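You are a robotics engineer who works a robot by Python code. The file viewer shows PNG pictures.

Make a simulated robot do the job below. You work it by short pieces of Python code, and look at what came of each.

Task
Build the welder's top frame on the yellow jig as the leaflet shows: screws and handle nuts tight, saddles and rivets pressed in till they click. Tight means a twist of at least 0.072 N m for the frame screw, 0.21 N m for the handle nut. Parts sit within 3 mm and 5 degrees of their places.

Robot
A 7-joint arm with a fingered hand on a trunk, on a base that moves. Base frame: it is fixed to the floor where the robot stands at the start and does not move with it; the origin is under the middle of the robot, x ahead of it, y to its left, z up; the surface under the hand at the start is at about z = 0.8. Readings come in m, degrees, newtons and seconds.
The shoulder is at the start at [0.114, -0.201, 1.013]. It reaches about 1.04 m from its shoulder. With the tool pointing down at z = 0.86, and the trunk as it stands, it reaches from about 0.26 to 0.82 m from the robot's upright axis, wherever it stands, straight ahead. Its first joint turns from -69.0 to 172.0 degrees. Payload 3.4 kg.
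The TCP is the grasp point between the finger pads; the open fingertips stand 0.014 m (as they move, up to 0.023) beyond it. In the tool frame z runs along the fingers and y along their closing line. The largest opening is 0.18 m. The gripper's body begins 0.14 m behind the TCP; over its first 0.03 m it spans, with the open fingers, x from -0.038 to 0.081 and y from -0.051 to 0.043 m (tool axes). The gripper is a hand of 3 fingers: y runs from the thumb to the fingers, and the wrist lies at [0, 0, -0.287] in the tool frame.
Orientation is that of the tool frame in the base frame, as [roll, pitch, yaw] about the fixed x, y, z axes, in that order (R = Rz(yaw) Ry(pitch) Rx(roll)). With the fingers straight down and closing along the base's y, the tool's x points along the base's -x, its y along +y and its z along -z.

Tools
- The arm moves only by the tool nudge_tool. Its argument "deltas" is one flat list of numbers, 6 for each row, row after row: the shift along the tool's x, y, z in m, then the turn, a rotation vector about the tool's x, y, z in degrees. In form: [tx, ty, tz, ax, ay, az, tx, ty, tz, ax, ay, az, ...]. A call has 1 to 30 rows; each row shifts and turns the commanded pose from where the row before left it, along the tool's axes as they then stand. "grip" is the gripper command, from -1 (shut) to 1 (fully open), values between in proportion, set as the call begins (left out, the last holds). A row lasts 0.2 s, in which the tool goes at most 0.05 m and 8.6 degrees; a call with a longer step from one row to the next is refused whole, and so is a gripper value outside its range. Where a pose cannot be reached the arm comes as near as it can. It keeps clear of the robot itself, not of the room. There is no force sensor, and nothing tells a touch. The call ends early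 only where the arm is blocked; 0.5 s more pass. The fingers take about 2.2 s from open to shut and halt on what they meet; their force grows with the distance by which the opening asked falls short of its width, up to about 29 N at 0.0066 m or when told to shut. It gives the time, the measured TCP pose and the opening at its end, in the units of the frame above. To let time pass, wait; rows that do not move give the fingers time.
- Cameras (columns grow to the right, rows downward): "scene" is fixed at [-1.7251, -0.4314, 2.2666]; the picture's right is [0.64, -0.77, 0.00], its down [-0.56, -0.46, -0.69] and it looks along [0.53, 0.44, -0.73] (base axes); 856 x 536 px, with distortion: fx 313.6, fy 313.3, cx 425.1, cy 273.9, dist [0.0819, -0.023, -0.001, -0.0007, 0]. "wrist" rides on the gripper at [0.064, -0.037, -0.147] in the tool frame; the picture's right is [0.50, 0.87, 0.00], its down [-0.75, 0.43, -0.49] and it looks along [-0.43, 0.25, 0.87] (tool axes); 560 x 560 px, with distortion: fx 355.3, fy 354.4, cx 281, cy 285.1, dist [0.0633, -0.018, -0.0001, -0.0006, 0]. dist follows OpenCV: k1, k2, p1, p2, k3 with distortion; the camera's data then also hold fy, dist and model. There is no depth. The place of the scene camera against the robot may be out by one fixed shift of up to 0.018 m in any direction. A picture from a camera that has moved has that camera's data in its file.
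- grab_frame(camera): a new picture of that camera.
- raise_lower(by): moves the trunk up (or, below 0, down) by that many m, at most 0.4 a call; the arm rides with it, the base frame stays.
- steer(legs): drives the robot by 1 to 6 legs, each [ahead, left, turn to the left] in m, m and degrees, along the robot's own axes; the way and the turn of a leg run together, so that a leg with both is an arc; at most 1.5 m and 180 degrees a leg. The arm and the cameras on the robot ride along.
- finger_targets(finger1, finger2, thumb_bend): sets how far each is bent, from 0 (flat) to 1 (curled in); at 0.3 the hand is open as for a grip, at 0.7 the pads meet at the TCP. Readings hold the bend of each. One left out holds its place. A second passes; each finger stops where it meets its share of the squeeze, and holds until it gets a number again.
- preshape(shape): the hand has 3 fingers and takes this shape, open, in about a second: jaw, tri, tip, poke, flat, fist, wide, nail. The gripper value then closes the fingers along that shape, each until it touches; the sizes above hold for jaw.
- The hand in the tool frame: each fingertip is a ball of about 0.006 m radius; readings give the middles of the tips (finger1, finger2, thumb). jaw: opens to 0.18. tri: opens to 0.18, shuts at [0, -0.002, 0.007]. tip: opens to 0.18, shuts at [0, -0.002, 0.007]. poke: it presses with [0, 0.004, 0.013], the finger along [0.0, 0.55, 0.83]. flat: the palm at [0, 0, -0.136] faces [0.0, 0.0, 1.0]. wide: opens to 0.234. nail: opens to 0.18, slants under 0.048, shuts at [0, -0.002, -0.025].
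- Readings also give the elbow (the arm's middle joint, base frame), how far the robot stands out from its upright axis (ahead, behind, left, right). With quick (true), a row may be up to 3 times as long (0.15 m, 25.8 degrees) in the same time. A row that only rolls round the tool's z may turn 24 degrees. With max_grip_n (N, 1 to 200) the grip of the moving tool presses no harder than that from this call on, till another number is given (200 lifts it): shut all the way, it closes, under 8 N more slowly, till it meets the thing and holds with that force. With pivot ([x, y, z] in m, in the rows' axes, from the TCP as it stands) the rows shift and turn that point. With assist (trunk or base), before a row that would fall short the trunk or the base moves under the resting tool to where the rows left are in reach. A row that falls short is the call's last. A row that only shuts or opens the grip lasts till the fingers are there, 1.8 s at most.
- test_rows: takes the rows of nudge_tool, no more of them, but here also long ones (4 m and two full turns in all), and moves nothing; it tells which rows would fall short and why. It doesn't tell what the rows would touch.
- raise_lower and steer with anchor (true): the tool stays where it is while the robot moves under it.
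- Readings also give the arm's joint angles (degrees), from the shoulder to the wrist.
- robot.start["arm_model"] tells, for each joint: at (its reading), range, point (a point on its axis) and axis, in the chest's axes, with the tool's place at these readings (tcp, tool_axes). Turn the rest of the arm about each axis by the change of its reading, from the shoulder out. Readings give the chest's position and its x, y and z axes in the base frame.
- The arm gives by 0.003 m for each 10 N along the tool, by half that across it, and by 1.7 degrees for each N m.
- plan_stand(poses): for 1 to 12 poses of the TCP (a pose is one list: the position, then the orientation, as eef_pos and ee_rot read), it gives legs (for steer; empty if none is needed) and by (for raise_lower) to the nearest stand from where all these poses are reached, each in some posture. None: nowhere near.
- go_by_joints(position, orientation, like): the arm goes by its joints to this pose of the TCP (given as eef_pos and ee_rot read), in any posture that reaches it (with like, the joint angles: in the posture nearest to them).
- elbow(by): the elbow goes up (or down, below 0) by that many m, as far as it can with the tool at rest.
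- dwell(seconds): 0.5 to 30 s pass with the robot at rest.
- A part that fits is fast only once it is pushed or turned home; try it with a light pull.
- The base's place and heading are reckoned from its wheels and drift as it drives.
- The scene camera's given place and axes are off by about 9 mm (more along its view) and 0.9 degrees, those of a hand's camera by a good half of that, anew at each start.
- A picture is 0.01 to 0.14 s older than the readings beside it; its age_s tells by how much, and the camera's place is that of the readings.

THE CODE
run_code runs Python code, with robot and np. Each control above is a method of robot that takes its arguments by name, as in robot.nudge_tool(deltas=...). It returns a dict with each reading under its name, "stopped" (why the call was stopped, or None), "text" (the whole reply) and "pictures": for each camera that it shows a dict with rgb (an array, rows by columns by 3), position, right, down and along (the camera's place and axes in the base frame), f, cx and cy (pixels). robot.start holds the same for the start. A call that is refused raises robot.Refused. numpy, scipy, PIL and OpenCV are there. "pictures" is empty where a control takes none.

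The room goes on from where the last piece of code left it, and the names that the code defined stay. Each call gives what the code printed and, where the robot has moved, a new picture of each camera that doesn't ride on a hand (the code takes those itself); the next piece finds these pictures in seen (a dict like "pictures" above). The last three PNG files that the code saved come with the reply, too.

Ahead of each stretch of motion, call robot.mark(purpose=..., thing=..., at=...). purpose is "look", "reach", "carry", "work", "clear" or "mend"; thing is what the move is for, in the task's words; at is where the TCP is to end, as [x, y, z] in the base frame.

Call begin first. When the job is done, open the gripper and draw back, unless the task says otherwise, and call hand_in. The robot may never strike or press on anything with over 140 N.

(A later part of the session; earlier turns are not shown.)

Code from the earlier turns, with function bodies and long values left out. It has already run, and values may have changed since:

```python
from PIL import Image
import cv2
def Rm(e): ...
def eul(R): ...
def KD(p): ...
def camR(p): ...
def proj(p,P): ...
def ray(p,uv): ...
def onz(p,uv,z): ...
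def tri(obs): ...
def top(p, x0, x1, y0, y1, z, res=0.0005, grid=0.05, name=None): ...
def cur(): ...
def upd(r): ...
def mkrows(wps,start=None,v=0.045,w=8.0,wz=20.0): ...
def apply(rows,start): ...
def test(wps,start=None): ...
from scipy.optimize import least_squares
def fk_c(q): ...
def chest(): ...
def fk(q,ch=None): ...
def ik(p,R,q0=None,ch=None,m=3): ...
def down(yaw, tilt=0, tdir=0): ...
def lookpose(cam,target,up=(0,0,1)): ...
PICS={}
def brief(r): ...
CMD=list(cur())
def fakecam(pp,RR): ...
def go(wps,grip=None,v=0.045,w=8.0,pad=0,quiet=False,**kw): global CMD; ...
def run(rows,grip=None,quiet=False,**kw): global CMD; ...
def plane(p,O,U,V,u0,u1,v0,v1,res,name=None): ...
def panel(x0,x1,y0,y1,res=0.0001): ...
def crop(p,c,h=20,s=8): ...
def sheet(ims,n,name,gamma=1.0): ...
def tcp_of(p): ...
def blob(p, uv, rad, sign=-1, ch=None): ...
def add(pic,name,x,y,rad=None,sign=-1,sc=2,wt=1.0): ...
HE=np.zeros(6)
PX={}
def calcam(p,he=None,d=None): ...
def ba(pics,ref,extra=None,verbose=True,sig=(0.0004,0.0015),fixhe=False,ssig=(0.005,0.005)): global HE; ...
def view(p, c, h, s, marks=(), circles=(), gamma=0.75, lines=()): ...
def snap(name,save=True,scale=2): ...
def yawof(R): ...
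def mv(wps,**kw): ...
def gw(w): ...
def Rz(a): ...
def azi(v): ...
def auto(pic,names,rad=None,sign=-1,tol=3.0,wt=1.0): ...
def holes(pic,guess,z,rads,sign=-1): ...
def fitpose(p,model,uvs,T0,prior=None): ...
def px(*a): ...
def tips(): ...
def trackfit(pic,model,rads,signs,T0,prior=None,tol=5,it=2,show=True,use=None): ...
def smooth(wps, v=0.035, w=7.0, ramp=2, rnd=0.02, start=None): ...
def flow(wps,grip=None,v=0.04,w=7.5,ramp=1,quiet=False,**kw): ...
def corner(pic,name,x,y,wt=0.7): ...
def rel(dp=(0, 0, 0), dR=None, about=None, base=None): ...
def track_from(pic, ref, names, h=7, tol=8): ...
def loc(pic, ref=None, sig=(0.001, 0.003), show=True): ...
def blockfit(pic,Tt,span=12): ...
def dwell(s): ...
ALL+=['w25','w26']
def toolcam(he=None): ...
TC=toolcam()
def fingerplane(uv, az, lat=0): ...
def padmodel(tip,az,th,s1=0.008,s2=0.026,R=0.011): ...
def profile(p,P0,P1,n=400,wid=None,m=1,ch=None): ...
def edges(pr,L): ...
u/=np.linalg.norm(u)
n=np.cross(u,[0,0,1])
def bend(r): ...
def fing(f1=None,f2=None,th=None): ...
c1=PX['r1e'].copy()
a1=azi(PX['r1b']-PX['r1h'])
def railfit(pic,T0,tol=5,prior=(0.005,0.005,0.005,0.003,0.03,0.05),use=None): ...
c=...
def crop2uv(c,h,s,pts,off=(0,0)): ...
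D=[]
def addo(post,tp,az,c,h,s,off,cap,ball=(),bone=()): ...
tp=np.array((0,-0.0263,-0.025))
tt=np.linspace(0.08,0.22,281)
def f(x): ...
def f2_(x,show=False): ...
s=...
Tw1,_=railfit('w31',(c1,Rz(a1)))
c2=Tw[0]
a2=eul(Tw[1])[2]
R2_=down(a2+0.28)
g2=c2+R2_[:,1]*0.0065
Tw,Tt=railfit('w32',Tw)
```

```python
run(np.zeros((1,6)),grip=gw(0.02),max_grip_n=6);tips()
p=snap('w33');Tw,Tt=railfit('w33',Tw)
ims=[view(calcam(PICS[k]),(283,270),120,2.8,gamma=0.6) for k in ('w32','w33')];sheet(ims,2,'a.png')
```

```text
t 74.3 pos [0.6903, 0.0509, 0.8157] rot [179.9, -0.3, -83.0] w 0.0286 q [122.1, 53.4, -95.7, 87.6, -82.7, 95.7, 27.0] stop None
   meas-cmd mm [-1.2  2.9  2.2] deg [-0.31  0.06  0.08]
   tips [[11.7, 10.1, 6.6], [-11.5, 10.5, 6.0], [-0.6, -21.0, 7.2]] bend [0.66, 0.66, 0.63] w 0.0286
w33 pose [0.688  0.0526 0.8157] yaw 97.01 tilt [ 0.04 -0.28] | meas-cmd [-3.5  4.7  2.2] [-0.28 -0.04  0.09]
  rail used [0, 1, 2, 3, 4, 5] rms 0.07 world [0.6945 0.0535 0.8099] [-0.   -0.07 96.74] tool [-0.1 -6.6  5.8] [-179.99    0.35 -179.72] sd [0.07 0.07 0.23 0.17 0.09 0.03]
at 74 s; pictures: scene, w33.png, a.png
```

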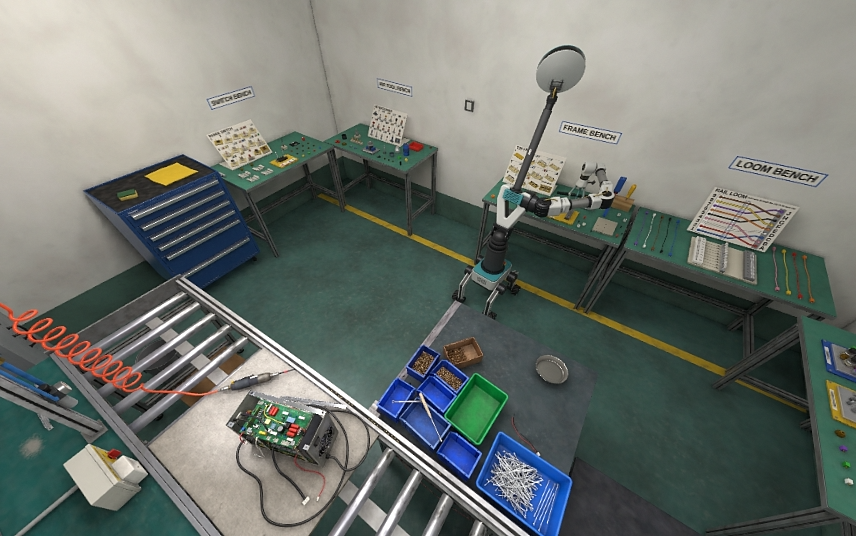

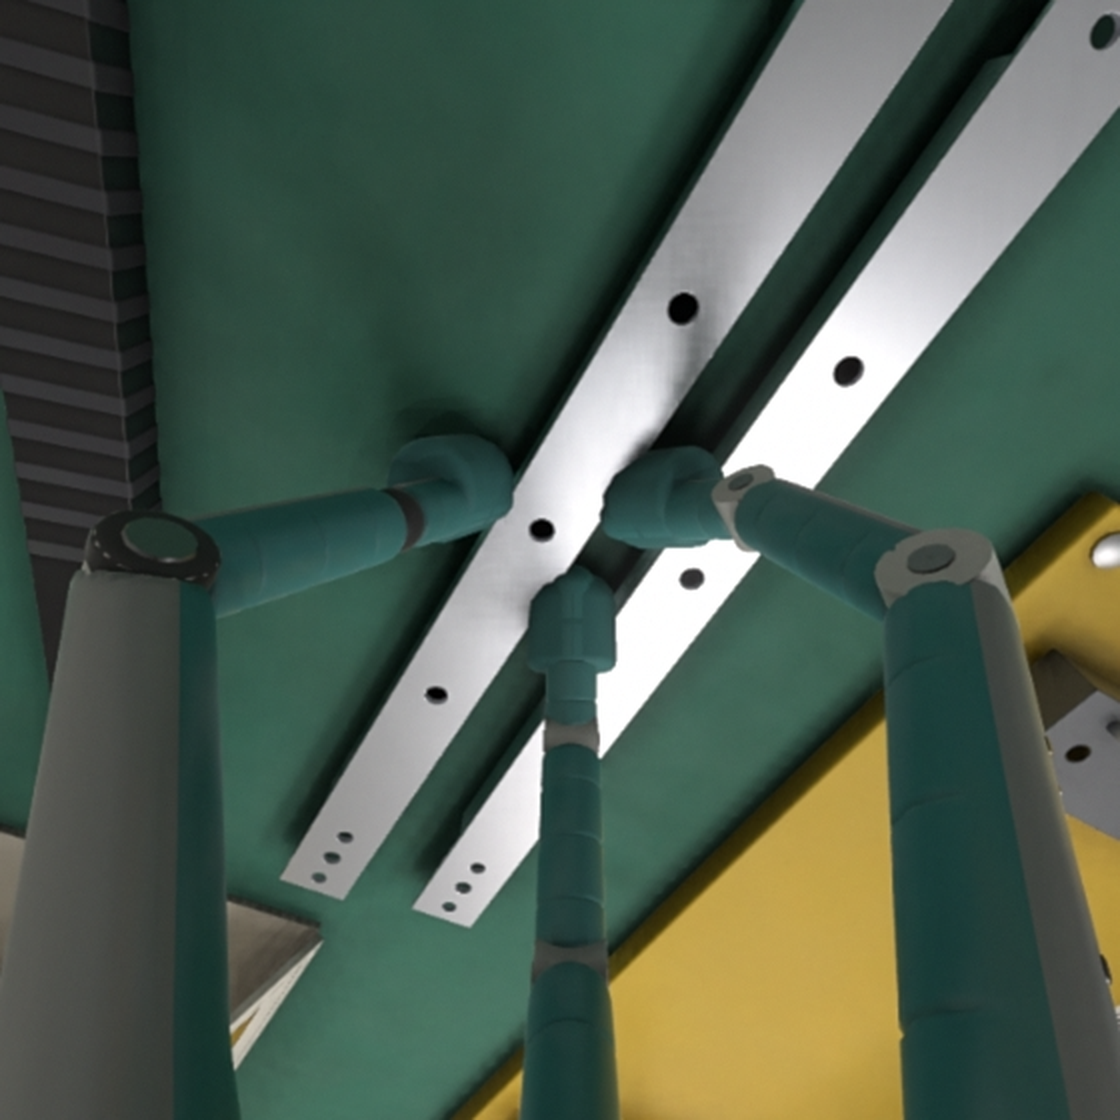

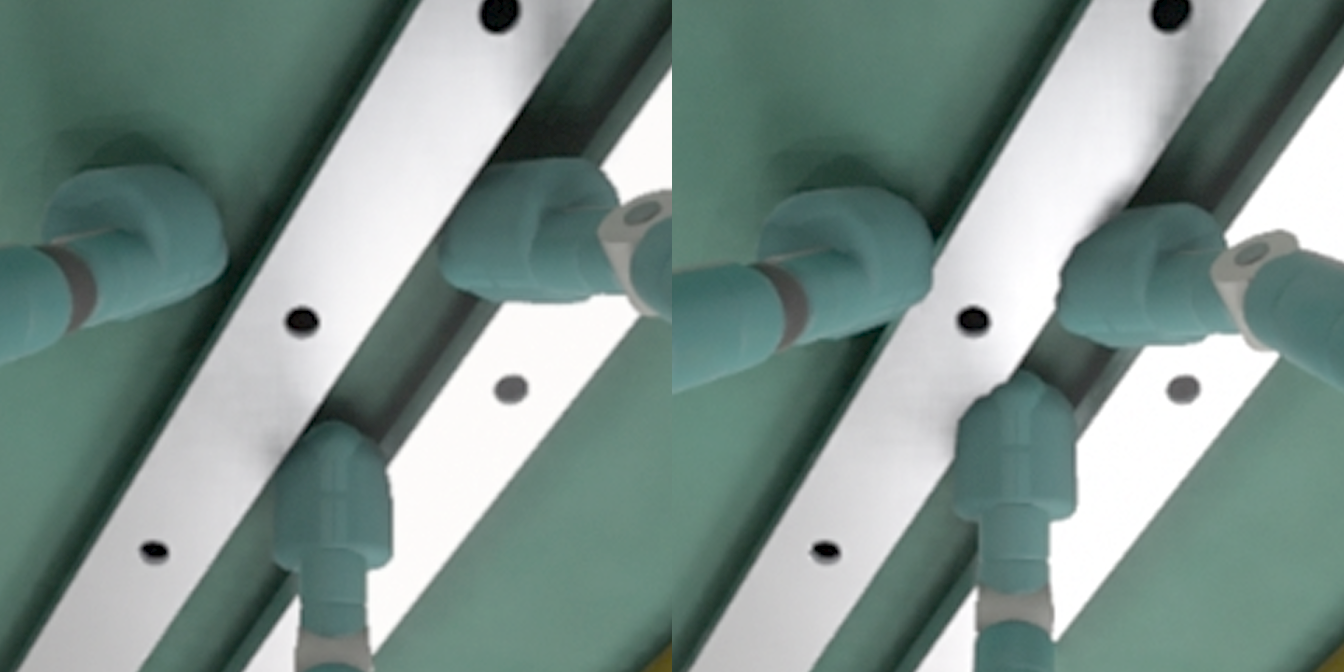

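```python
robot.mark(purpose='carry',thing='far rail',at=[0.433,0.138,0.835])
pp,RR=rel([0,0,0.007]);flow([(pp,RR,0.004)],ramp=0);tips()
p=snap('w34');a,R=p['pose'];Tw_,Tt_=railfit('w34',(a+R@Tt[0],R@Tt[1]),tol=8)
```

```text
t 75.3 pos [0.6904, 0.0509, 0.8222] rot [179.8, -0.3, -83.0] w 0.0284 q [122.5, 53.1, -95.4, 87.3, -82.4, 96.4, 27.0] stop None
   meas-cmd mm [-1.1  2.9  1.7] deg [-0.32  0.16  0.08]
   tips [[12.7, 7.8, 5.9], [-13.3, 7.8, 6.4], [0.5, -21.4, 6.5]] bend [0.66, 0.66, 0.63] w 0.0284
w34 pose [0.6887 0.0518 0.8228] yaw 96.97 tilt [ 0.03 -0.31] | meas-cmd [-2.8  3.8  2.3] [-0.31 -0.03  0.05]
  rail used [0, 1, 2, 3, 4, 5] rms 0.03 world [0.6962 0.0527 0.816 ] [ 0.01  0.48 96.95] tool [-0.  -7.5  6.8] [-180.     -0.17 -179.98] sd [0.07 0.06 0.22 0.17 0.08 0.03]
at 75 s; pictures: scene, w34.png
```

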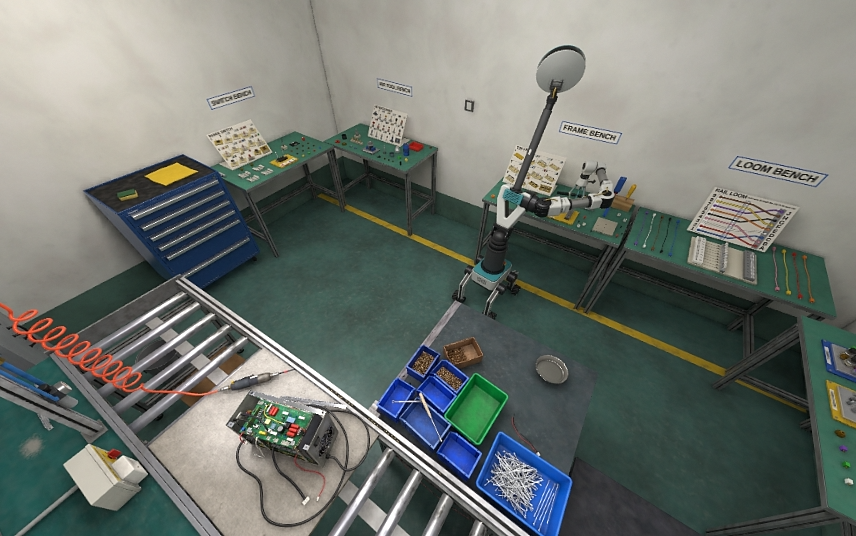

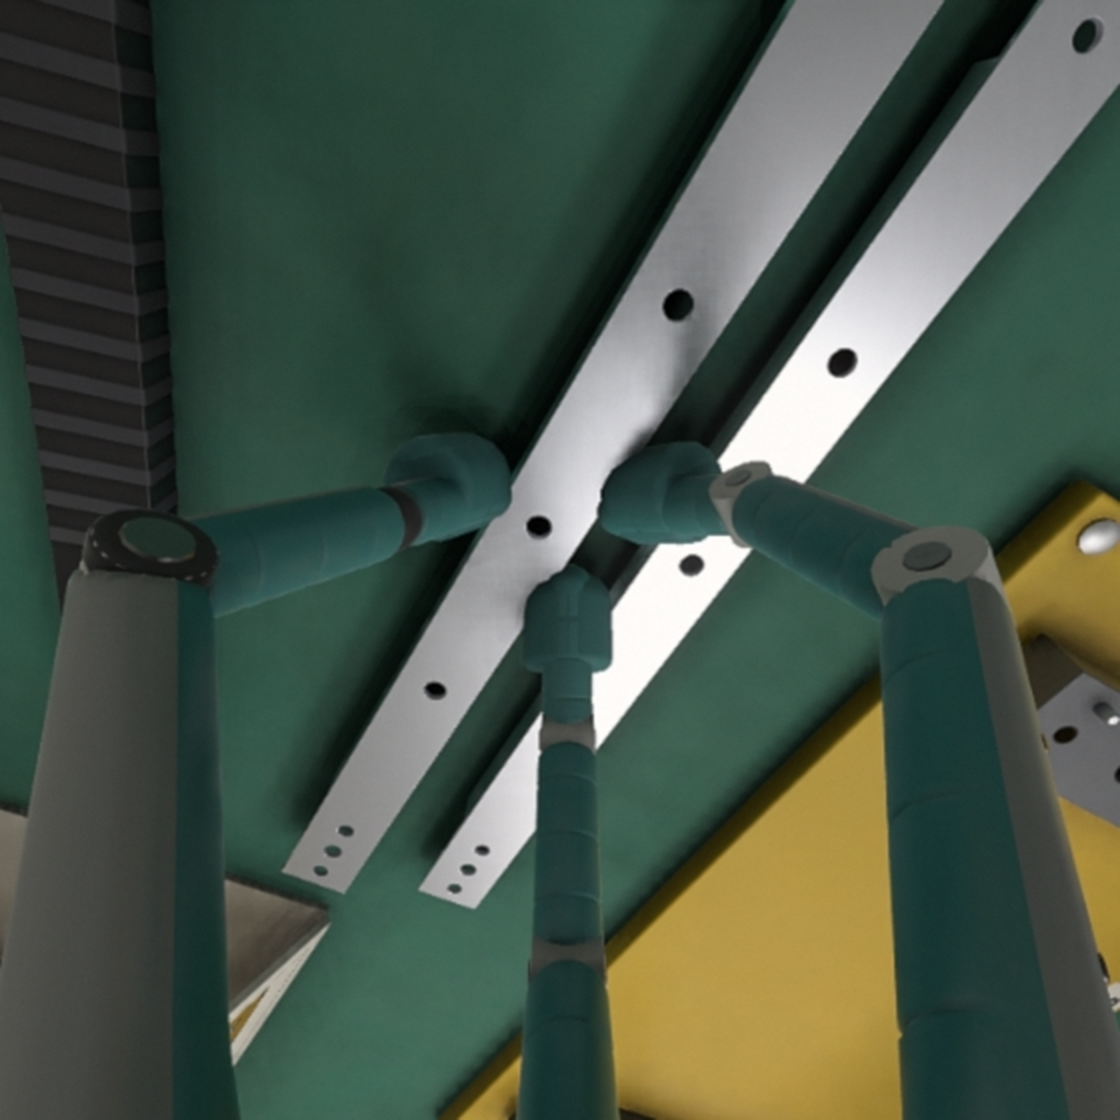

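```python
robot.mark(purpose='mend',thing='far rail',at=[float(g2[0]),float(g2[1]),0.811])
pp,RR=rel([0,0,-0.012]);flow([(pp,RR,0.004)],ramp=0);tips()
p=snap('w35');Tw,Tt=railfit('w35',Tw,tol=8)
ims=[view(calcam(PICS[k]),(283,270),120,2.8,gamma=0.6) for k in ('w33','w35')];sheet(ims,2,'a.png')
```

```text
t 76.3 pos [0.6899, 0.0523, 0.8147] rot [-180.0, -0.3, -83.0] w 0.0287 q [121.7, 53.4, -95.4, 87.7, -83.0, 95.4, 27.1] stop None
   meas-cmd mm [-1.6  4.3  6.2] deg [-0.3  -0.04  0.08]
   tips [[10.9, 8.9, 5.6], [-11.2, 8.7, 4.7], [0.0, -21.1, 7.6]] bend [0.67, 0.67, 0.63] w 0.0287
w35 pose [0.6895 0.0521 0.8127] yaw 97.05 tilt [ 0.26 -0.24] | meas-cmd [-2.   4.1  4.2] [-0.24 -0.26  0.13]
  rail used [0, 1, 2, 3, 4, 5] rms 0.07 world [0.6965 0.0531 0.8081] [-0.   -0.06 96.76] tool [-0.1 -7.   4.5] [-179.77    0.33 -179.71] sd [0.07 0.06 0.22 0.17 0.08 0.03]
at 76 s; pictures: scene, w35.png, a.png
```

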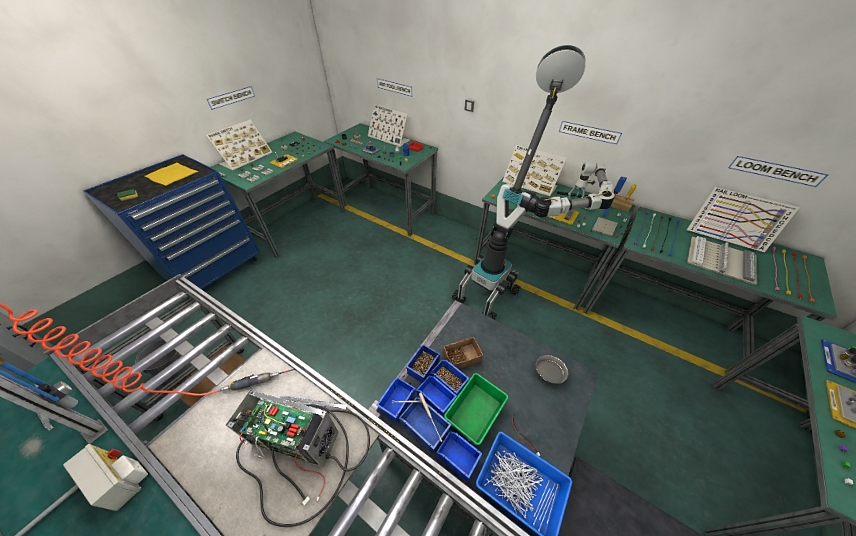

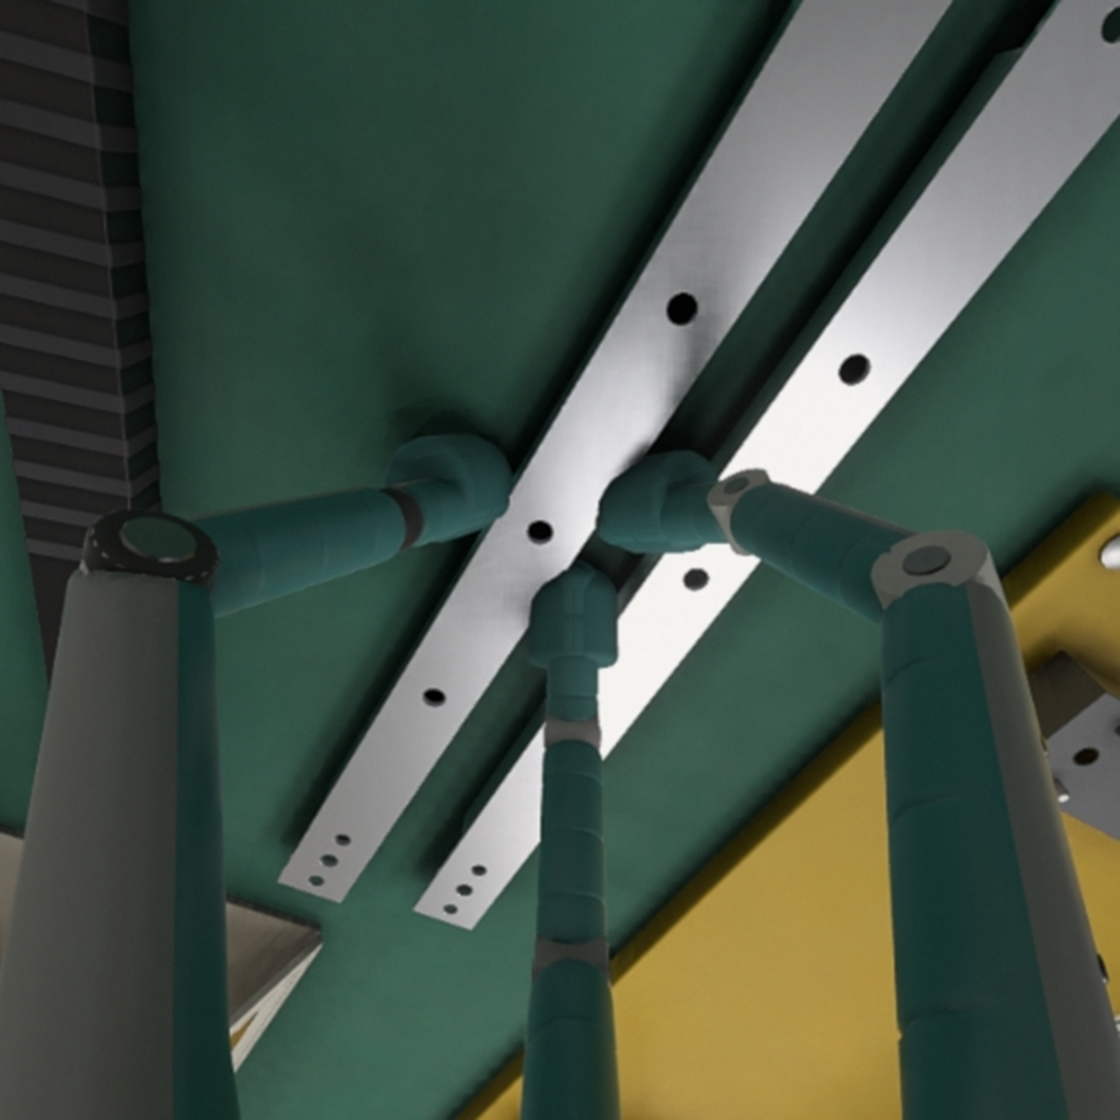

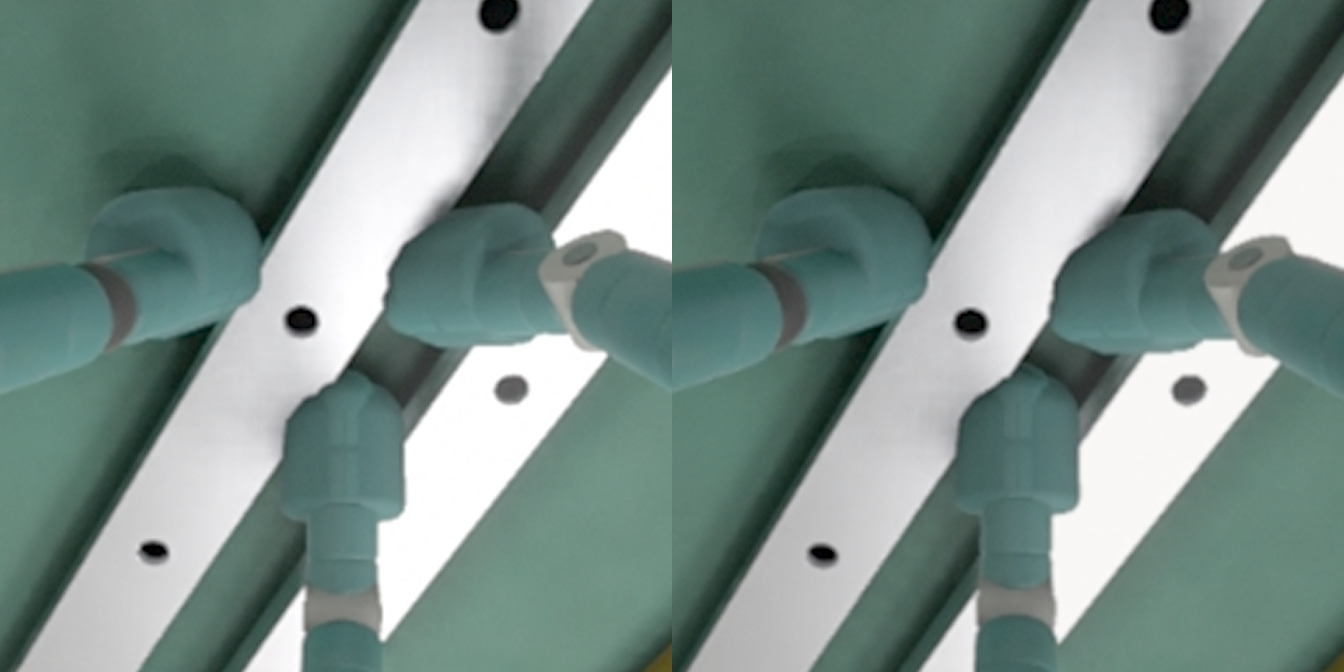

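```python
for k in ('w31','w32','w33','w34','w35'):
    PICS[k].pop('cal',None)
    p=calcam(PICS[k]);T,(tt_,RR)=railfit(k,Tw1,tol=8);print(k,'height over r1 top %.1f'%((p['pose'][0][2]-T[0][2])*1000),'cmd %.1f'%((PICS[k]['cmd'][0][2]-0.8093)*1000))
```

```text
rail used [0, 1, 2, 3, 4, 5] rms 0.05 world [0.6576 0.0388 0.8086] [ 0.    0.14 98.2 ] tool [ 0.1  0.3 35.8] [-179.83    0.4   179.35] sd [0.08 0.07 0.3  0.17 0.11 0.04]
w31 height over r1 top 35.8 cmd 35.4
  rail used [0, 1, 2, 4, 5] rms 0.05 world [0.6555 0.0414 0.81  ] [ 0.   -0.02 98.15] tool [ 7.1 33.7  5.8] [179.99   0.32 178.87] sd [0.14 0.05 0.27 0.17 0.1  0.05]
w32 height over r1 top 5.7 cmd 4.2
  rail used [0, 1, 2, 4, 5] rms 0.05 world [0.6555 0.0414 0.8101] [ 0.   -0.02 98.15] tool [ 7.2 33.6  5.7] [180.     0.3  178.87] sd [0.14 0.05 0.27 0.17 0.1  0.05]
w33 height over r1 top 5.6 cmd 4.2
  rail used [0, 1, 2, 4, 5] rms 0.03 world [0.6555 0.0398 0.8102] [ 0.   -0.04 98.07] tool [ 7.8 34.4 12.6] [179.99   0.34 178.9 ] sd [0.14 0.05 0.28 0.17 0.11 0.05]
w34 height over r1 top 12.5 cmd 11.2
  rail used [0, 1, 2, 4, 5] rms 0.03 world [0.6569 0.0399 0.8083] [ 0.   -0.05 98.17] tool [ 8.1 33.9  4.3] [-179.77    0.32  178.88] sd [0.13 0.05 0.26 0.17 0.1  0.05]
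w35 height over r1 top 4.4 cmd -0.8
at 76 s; pictures: none, as the robot has not moved
```

```python
run(np.zeros((2,6)),grip=gw(0.042));tips()
p=snap('w36',False);Tw,Tt=railfit('w36',Tw,tol=8)
def hover(k):
    p=calcam(PICS[k]);T,(tt_,RR)=railfit(k,Tw1,tol=8);print(k,'height over r1 top %.1f'%((p['pose'][0][2]-T[0][2])*1000),'cmd %.1f'%((PICS[k]['cmd'][0][2]-0.8093)*1000))
hover('w36')
ims=[view(calcam(PICS[k]),(283,270),120,2.8,gamma=0.6) for k in ('w32','w36')];sheet(ims,2,'a.png')
```

```text
t 78.1 pos [0.689, 0.0503, 0.813] rot [179.9, -0.4, -83.0] w 0.0421 q [121.6, 53.5, -95.5, 87.6, -83.0, 95.6, 27.0] stop None
   meas-cmd mm [-2.5  2.3  4.5] deg [-0.41  0.05  0.08]
   tips [[21.8, 12.8, 6.3], [-17.5, 11.6, 6.0], [-0.5, -26.3, 6.0]] bend [0.62, 0.64, 0.6] w 0.0421
w36 pose [0.6881 0.0504 0.8135] yaw 96.96 tilt [ 0.21 -0.41] | meas-cmd [-3.4  2.4  5. ] [-0.41 -0.21  0.04]
  rail used [0, 1, 2, 3, 4, 5] rms 0.07 world [0.6956 0.0525 0.8092] [-0.    0.01 96.67] tool [-1.1 -7.6  4.3] [-179.84    0.43 -179.71] sd [0.07 0.07 0.22 0.17 0.08 0.03]
  rail used [0, 1, 2, 4, 5] rms 0.03 world [0.656  0.0393 0.8095] [ 0.    0.07 98.09] tool [ 7.2 33.2  4. ] [-179.85    0.37  178.87] sd [0.13 0.05 0.26 0.17 0.1  0.05]
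w36 height over r1 top 4.1 cmd -0.8
at 78 s; pictures: scene, a.png
```

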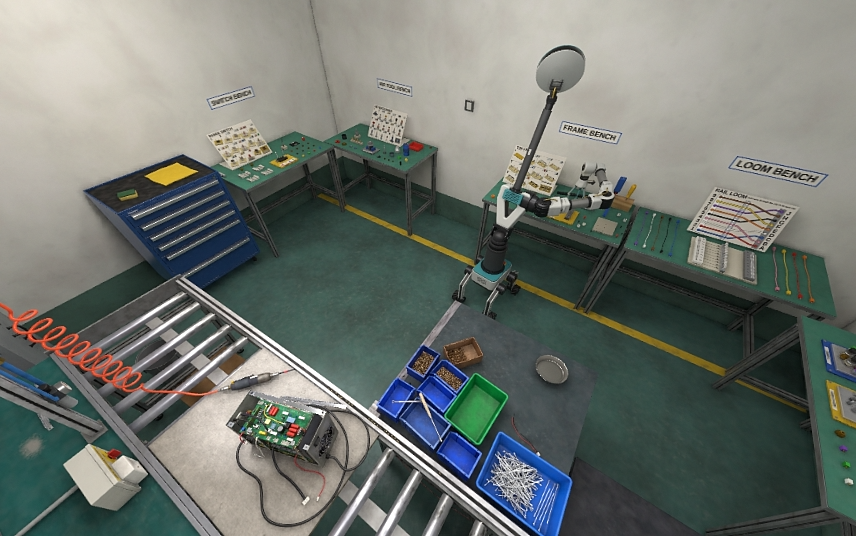

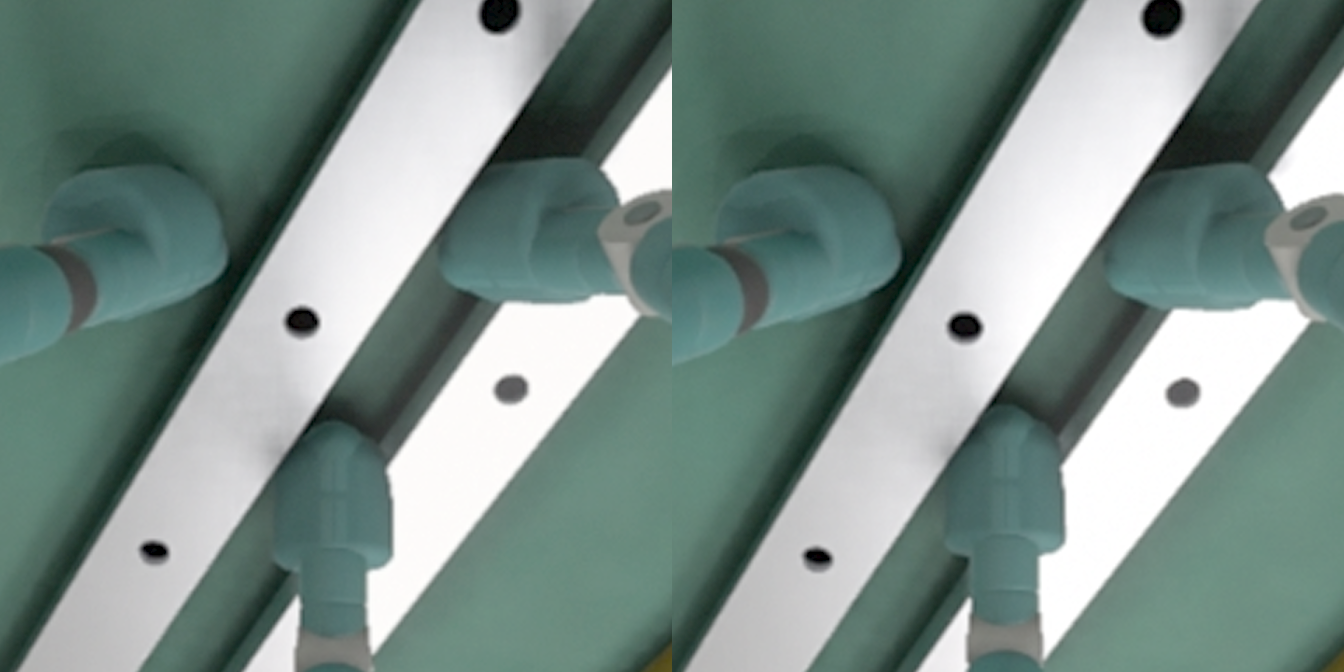

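```python
import matplotlib;matplotlib.use('Agg');import matplotlib.pyplot as plt
fig,axs=plt.subplots(2,1,figsize=(14,9))
for k in ('w33','w34','w36'):
    p=calcam(PICS[k]);T,_=railfit(k,(Tw[0]+[0,0,0.006*(k=='w34')],Tw[1]),tol=8);u=T[1][:,0];n=T[1][:,1]
    for ax,s_ in zip(axs,(-0.09,0.09)):
        c=T[0]+u*s_;pr=profile(p,c-n*0.02,c+n*0.02,wid=u*0.008,m=15);ax.plot(np.linspace(-20,20,400),pr,label=k);print(k,edges(pr,0.04))
axs[0].legend();plt.savefig('a.png');plt.close()
# side of the near rail seen obliquely
p=PICS['w19']['cal'];u=Tw1[1][:,0];n=Tw1[1][:,1];c=PX['r1e']+n*0.011
im=plane(p,c,-u,np.array([0,0,1.]),0.085,0.135,-0.016,0.006,0.00005)
for z in range(-16,7,2): cv2.line(im,(0,int((0.006-z/1000)/0.00005)),(30,int((0.006-z/1000)/0.00005)),(255,255,0),1);cv2.putText(im,str(z),(32,int((0.006-z/1000)/0.00005)+4),0,0.5,(255,255,0),1)
Image.fromarray((255*(im/255.)**0.6).astype(np.uint8)).save('b.png')
```

```text
Traceback (most recent call last):
  File "code59", line 2, in <module>
    import matplotlib;matplotlib.use('Agg');import matplotlib.pyplot as plt
    ^^^^^^^^^^^^^^^^^
ModuleNotFoundError: No module named 'matplotlib'
at 78 s; pictures: none, as the robot has not moved
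```

```python
def plot(curves,name,W=1200,H=500):
    im=np.full((H,W,3),255,np.uint8);lo=min(c.min() for c in curves);hi=max(c.max() for c in curves)
    for c,col in zip(curves,[(255,0,0),(0,160,0),(0,0,255),(0,0,0),(200,0,200),(0,180,180)]):
        pts=np.c_[np.linspace(0,W-1,len(c)),H-5-(c-lo)/(hi-lo)*(H-10)].astype(np.int32);cv2.polylines(im,[pts],False,col,1,cv2.LINE_AA)
    Image.fromarray(im).save(name)
cs=[]
for k in ('w33','w34','w36'):
    p=calcam(PICS[k]);T,_=railfit(k,(Tw[0]+[0,0,0.006*(k=='w34')],Tw[1]),tol=8);u=T[1][:,0];n=T[1][:,1]
    for s_ in (-0.09,0.09):
        c=T[0]+u*s_;pr=profile(p,c-n*0.02,c+n*0.02,wid=u*0.008,m=15);print(k,edges(pr,0.04))
        if s_<0: cs.append(pr)
plot(cs,'a.png')
p=PICS['w19']['cal'];u=Rz(a1)[:,0];n=Rz(a1)[:,1];c=PX['r1e']+n*0.011
im=plane(p,c,-u,np.array([0,0,1.]),0.085,0.135,-0.016,0.006,0.00005)
for z in range(-16,7,2): cv2.line(im,(0,int((0.006-z/1000)/0.00005)),(30,int((0.006-z/1000)/0.00005)),(255,255,0),1);cv2.putText(im,str(z),(32,int((0.006-z/1000)/0.00005)+4),0,0.5,(255,255,0),1)
Image.fromarray((255*(im/255.)**0.6).astype(np.uint8)).save('b.png')
```

```text
rail used [0, 1, 2, 3, 4, 5] rms 0.07 world [0.6945 0.0535 0.8099] [-0.   -0.07 96.74] tool [-0.1 -6.6  5.8] [-179.99    0.35 -179.72] sd [0.07 0.07 0.23 0.17 0.09 0.03]
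w33 [-10.93  11.19]
w33 [-11.05  11.34]
  rail used [0, 1, 2, 3, 4, 5] rms 0.03 world [0.6962 0.0527 0.8159] [ 0.    0.48 96.94] tool [-0.  -7.5  6.8] [ 180.     -0.17 -179.98] sd [0.07 0.06 0.22 0.17 0.08 0.03]
w34 [-10.95  11.36]
w34 [-11.18  11.46]
  rail used [0, 1, 2, 3, 4, 5] rms 0.07 world [0.6956 0.0525 0.8092] [-0.    0.01 96.67] tool [-1.1 -7.6  4.3] [-179.84    0.42 -179.71] sd [0.07 0.07 0.22 0.17 0.08 0.03]
w36 [-10.94  11.24]
w36 [-11.07  11.31]
at 78 s; pictures: a.png, b.png
```

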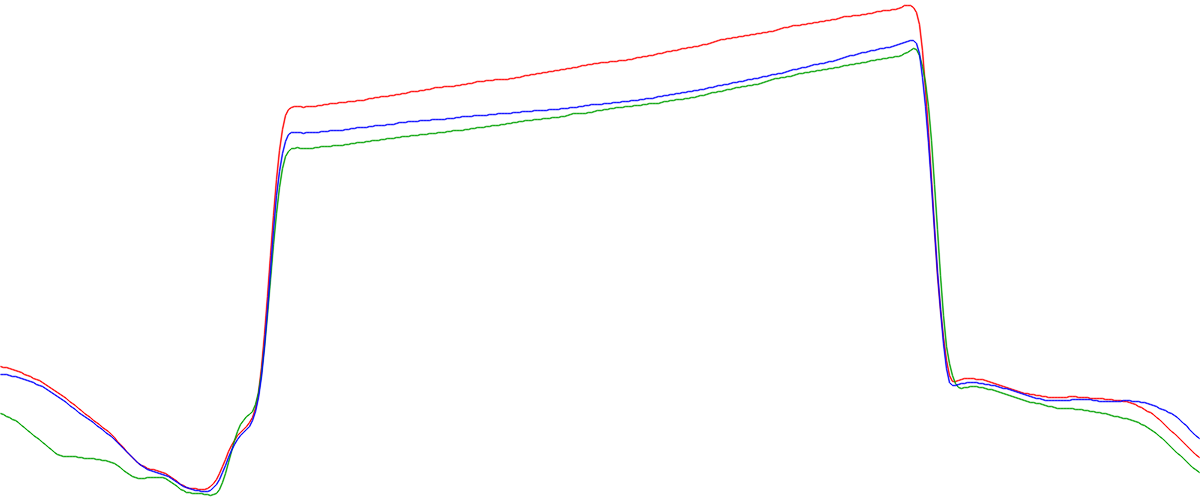

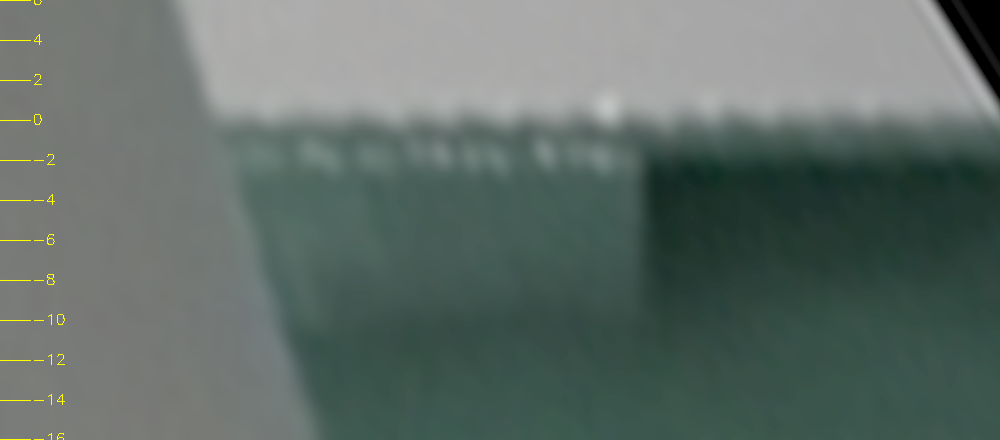

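```python
pp,RR=rel([0,0,0.0028]);flow([(pp,RR,0.004)],ramp=0,quiet=True)
run(np.zeros((1,6)),grip=gw(0.02),max_grip_n=6);tips()
p=snap('w37',False);Tw,Tt=railfit('w37',Tw,tol=8)
robot.mark(purpose='carry',thing='far rail',at=[0.433,0.138,0.835])
pp,RR=rel([0,0,0.016]);flow([(pp,RR,0.006)],ramp=0);tips()
p=snap('w38');a,R=p['pose'];Tw,Tt=railfit('w38',(a+R@Tt[0],R@Tt[1]),tol=8)
```

```text
t 79.7 pos [0.6911, 0.0508, 0.8141] rot [180.0, -0.2, -83.0] w 0.0291 q [121.7, 53.4, -95.4, 87.6, -83.0, 95.6, 27.0] stop None
   meas-cmd mm [-0.4  2.8  2.8] deg [-0.2  -0.02  0.08]
   tips [[15.9, 10.2, 7.0], [-15.4, 10.3, 6.9], [0.2, -22.7, 6.9]] bend [0.65, 0.64, 0.63] w 0.0291
w37 pose [0.6904 0.052  0.8141] yaw 96.99 tilt [ 0.36 -0.24] | meas-cmd [-1.1  4.1  2.8] [-0.24 -0.36  0.07]
  rail used [0, 1, 2, 3, 4, 5] rms 0.09 world [0.6976 0.0532 0.8092] [-0.   -0.05 96.81] tool [-0.3 -7.2  4.9] [-179.68    0.34 -179.83] sd [0.07 0.07 0.23 0.17 0.09 0.03]
t 80.8 pos [0.6893, 0.051, 0.8281] rot [179.9, -0.3, -83.0] w 0.0254 q [122.7, 53.1, -94.8, 87.1, -82.4, 97.2, 27.0] stop None
   meas-cmd mm [-2.2  3.   0.8] deg [-0.31  0.06  0.08]
   tips [[9.9, 8.7, 5.7], [-11.5, 9.3, 5.3], [-0.1, -20.5, 7.0]] bend [0.67, 0.67, 0.64] w 0.0254
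w38 pose [0.6885 0.0529 0.8291] yaw 97.03 tilt [ 0.09 -0.33] | meas-cmd [-3.   4.9  1.8] [-0.33 -0.09  0.11]
  rail used [0, 1, 2, 3, 4, 5] rms 0.05 world [0.6952 0.054  0.8244] [ 0.28  0.27 96.49] tool [-0.4 -6.8  4.7] [-179.67    0.07 -179.46] sd [0.07 0.06 0.22 0.17 0.08 0.03]
at 81 s; pictures: scene, w38.png
```

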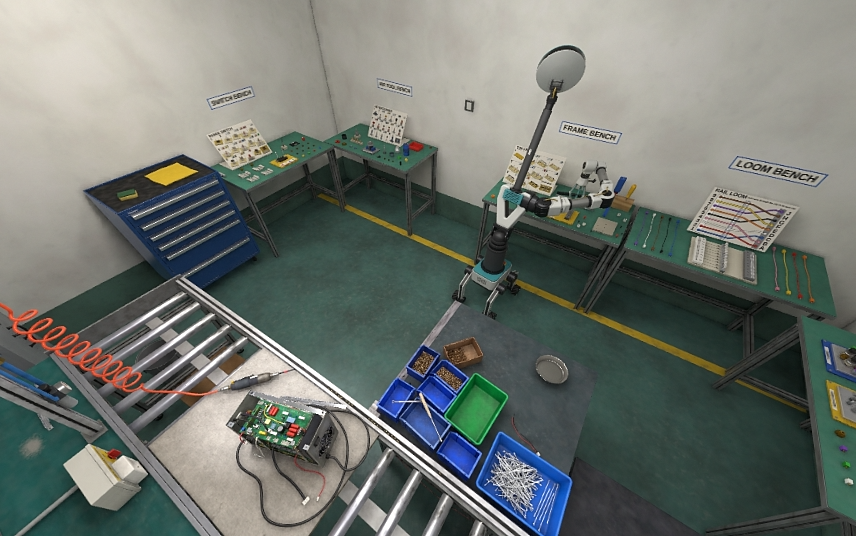

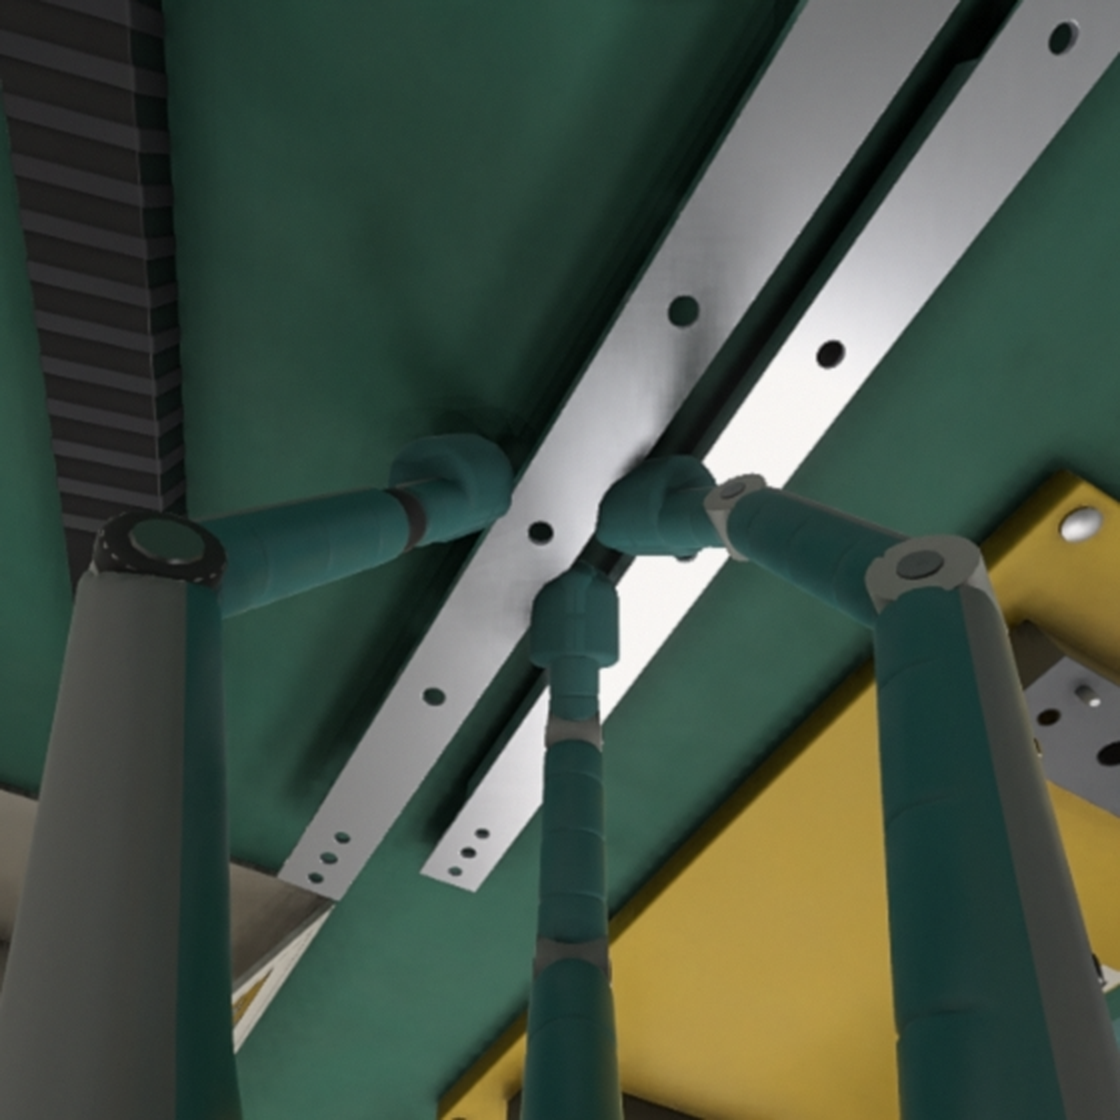

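```python
cF=(PX['RhF']+PX['LhF'])/2;aF=azi(PX['LhF']-PX['RhF']);print(cF,aF)
Rt=down(aF+0.5);tg=cF-Rt@Tt[0];tg[2]=0.838+Tt[0][2]
robot.mark(purpose='carry',thing='far rail',at=[float(tg[0]),float(tg[1]),0.833])
flow([([0.66,0.058,0.848],None),([0.56,0.14,0.85],Rt),(tg,Rt,0.015)],v=0.032,ramp=2);tips()
p=snap('w39');a,R=p['pose'];Tw,Tt=railfit('w39',(a+R@Tt[0],R@Tt[1]),tol=8)
```

```text
[0.5349 0.1491 0.8264] 96.44057312670333
t 83.1 pos [0.5292, 0.1489, 0.8439] rot [179.9, -0.3, -83.0] w 0.0246 q [127.6, 55.0, -93.0, 117.9, -75.0, 96.4, 56.3] stop None
   meas-cmd mm [-1.6  4.2  1.2] deg [-0.31  0.06  0.06]
   tips [[9.0, 10.2, 5.8], [-10.7, 8.4, 6.1], [-0.1, -20.5, 7.0]] bend [0.68, 0.67, 0.64] w 0.0246
w39 pose [0.5288 0.1496 0.8426] yaw 96.98 tilt [ 0.1  -0.37] | meas-cmd [-2.   4.9 -0. ] [-0.37 -0.1   0.04]
  rail used [0, 1, 2, 3, 4, 5] rms 0.20 world [0.5354 0.151  0.8376] [ 0.27  1.75 96.2 ] tool [-0.6 -6.7  5. ] [-179.68   -1.37 -179.22] sd [0.07 0.07 0.23 0.17 0.09 0.03]
at 83 s; pictures: scene, w39.png
```

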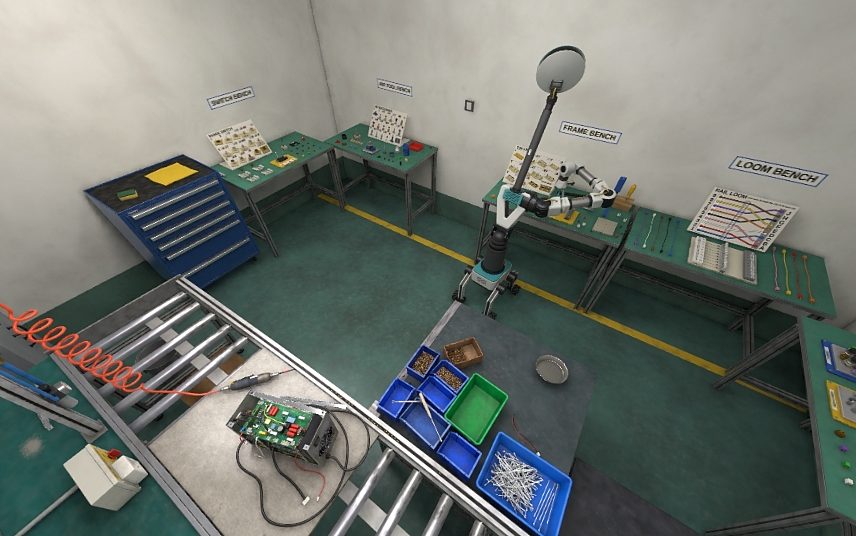

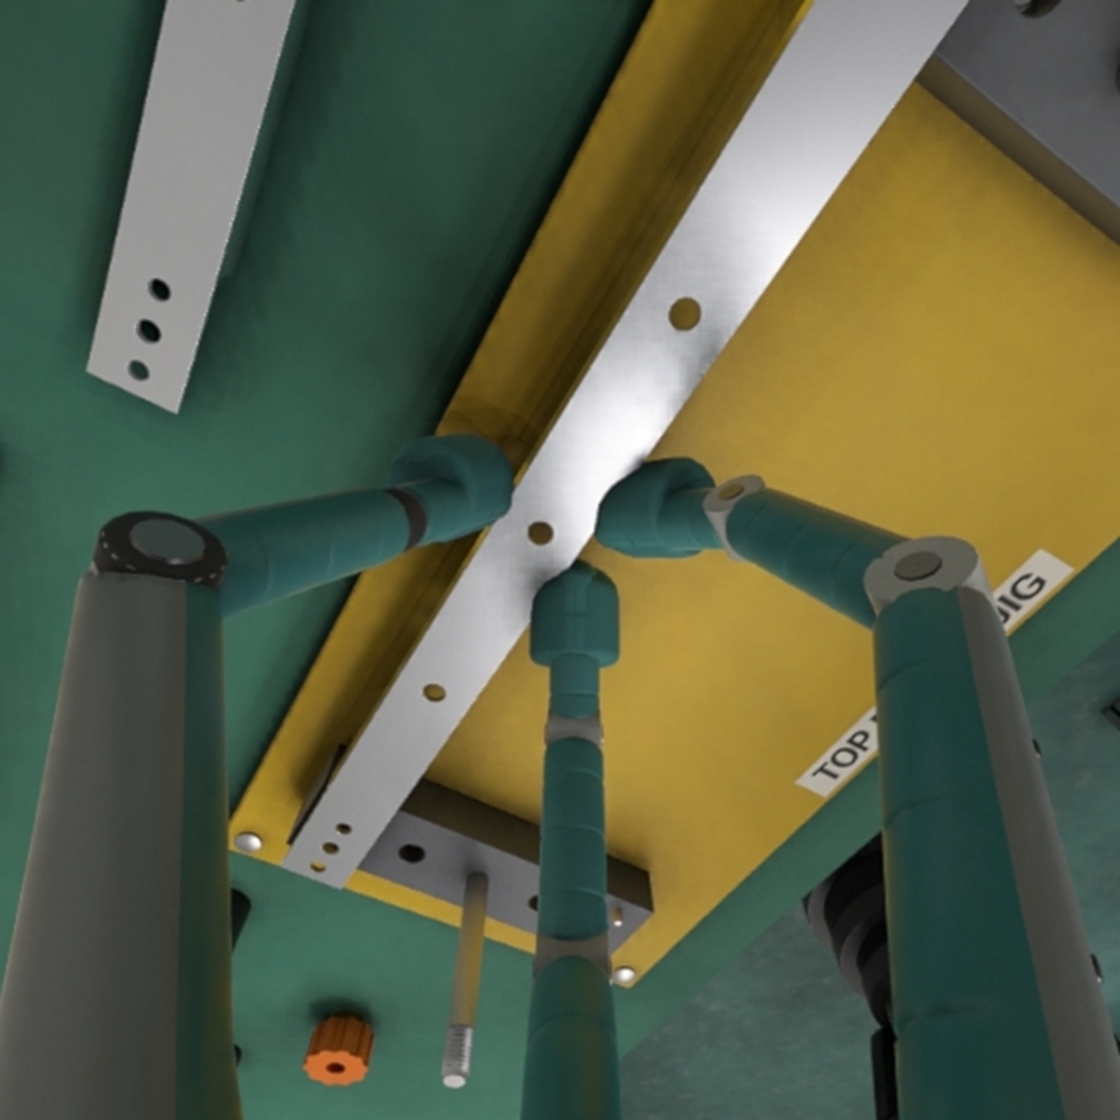

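```python
for n,x,y,r_ in [('q1c',160,289,5.5),('q1b',149,330,6),('q1a',139,370,5),('nut1',335,1067,3.5),('LHF',411,853,5.5)]: add('w39',n,x,y,r_)
add('w39','Lstud',455,1081,4.5,1);add('w39','LpNi',618,922,2,1)
for n,x,y in [('C1',247,842),('C2',624,975)]: add('w39',n,x,y,wt=0.6)
for n,x,y in [('T1',1074,569),('T2',1041,549),('T3',795,781),('T4',828,797)]: add('w39',n,x,y,wt=0.35)
for n,x,y,r_ in [('q1c',391,776,2.6),('q1b',379,795,3),('q1a',368,814,2.5),('RHF',974,690,7),('RhF',908,653,4.6)]: add('w31',n,x,y,r_)
add('w31','RpFi',888,690,2,1);add('w31','RpFo',944,636,2,1);add('w31','C1',389,1075,wt=0.6)
add('w26','LHF',474,807,3.7);add('w26','RHF',835,341,wt=0.4);add('w25','LHF',611,418,wt=0.5)
add('w26','LpFi',437,782,wt=0.4);add('w26','LpNi',612,857,wt=0.4)
ALL+=['w27','w31','w39']
names=ba(ALL,2,sig=(0.0008,0.002),verbose=False)
for n in names:
    if n[0] in 'RL': print(n,PX[n])
def ends(T): return T[0]+T[1]@[0.1372,0,0],T[0]-T[1]@[0.1372,0,0]
p=PICS['w39']['cal'];a,R=p['pose'];print('true-cmd',(a-CMD[0])*1000)
Tw,Tt=railfit('w39',(a+R@Tt[0],R@Tt[1]))
eL,eR=ends(Tw);print('L',(eL-PX['LhF'])*1000,'R',(eR-PX['RhF'])*1000)
def circ(c,r,n=24): t=np.linspace(0,6.2832,n);return np.array(c)+r*np.c_[np.cos(t),np.sin(t),0*t]
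def box(c,az,lx,ly): return np.array(c)+np.array([(-lx,-ly,0),(lx,-ly,0),(lx,ly,0),(-lx,ly,0),(-lx,-ly,0)])@Rz(az).T
bl=box((PX['LhF']+PX['LhN'])/2,azi(PX['LhF']-PX['LhN']),0.065,0.017);br=box((PX['RhF']+PX['RhN'])/2,azi(PX['RhF']-PX['RhN']),0.065,0.017)
dense=lambda L:np.vstack([np.linspace(L[i],L[i+1],12) for i in range(len(L)-1)])
sheet([view(p,(190,425),60,5,lines=[dense(bl)],marks=[PX['LhF']]),view(p,(500,60),60,5,lines=[dense(br)])],2,'a.png')
```

```text
HE mm [ 5.28 -4.18 -5.58] deg [-0.05  0.   -0.24] sd [0.45 0.44 2.09] [0.06 0.06 0.1 ]
stands [0, 1] [[ 0.5  -2.39  0.  ]
 [ 1.8   1.11  0.01]]
L1 [0.4934 0.2822 0.8203]
L2 [0.4417 0.2761 0.8203]
LHF [0.4939 0.2821 0.8262]
LhF [0.5197 0.2848 0.8259]
LhN [0.4162 0.2741 0.8261]
LpFi [0.5208 0.2738 0.8312]
LpNi [0.4175 0.2631 0.8315]
Lstud [0.4682 0.2793 0.8894]
R1 [0.5254 0.0098 0.8189]
R2 [0.4737 0.0036 0.8184]
RHF [0.525  0.0102 0.826 ]
RhF [0.5506 0.0133 0.8258]
RhN [0.4471 0.0011 0.8258]
RpFi [0.5494 0.0242 0.831 ]
RpFo [0.552  0.0023 0.831 ]
RpNi [0.446  0.0121 0.8309]
RpNo [ 0.4486 -0.0098  0.8309]
Rstud [0.4987 0.0071 0.8888]
true-cmd [-2.169   4.2156  0.4901]
  rail used [0, 1, 2, 3, 4, 5] rms 0.20 world [0.5352 0.1504 0.838 ] [ 0.28  1.79 96.24] tool [-0.8 -6.8  5.2] [-179.68   -1.39 -179.26] sd [0.07 0.07 0.23 0.17 0.09 0.03]
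L [0.6595 1.9876 7.8378] R [-0.4659  0.8698 16.517 ]
at 83 s; pictures: a.png
```

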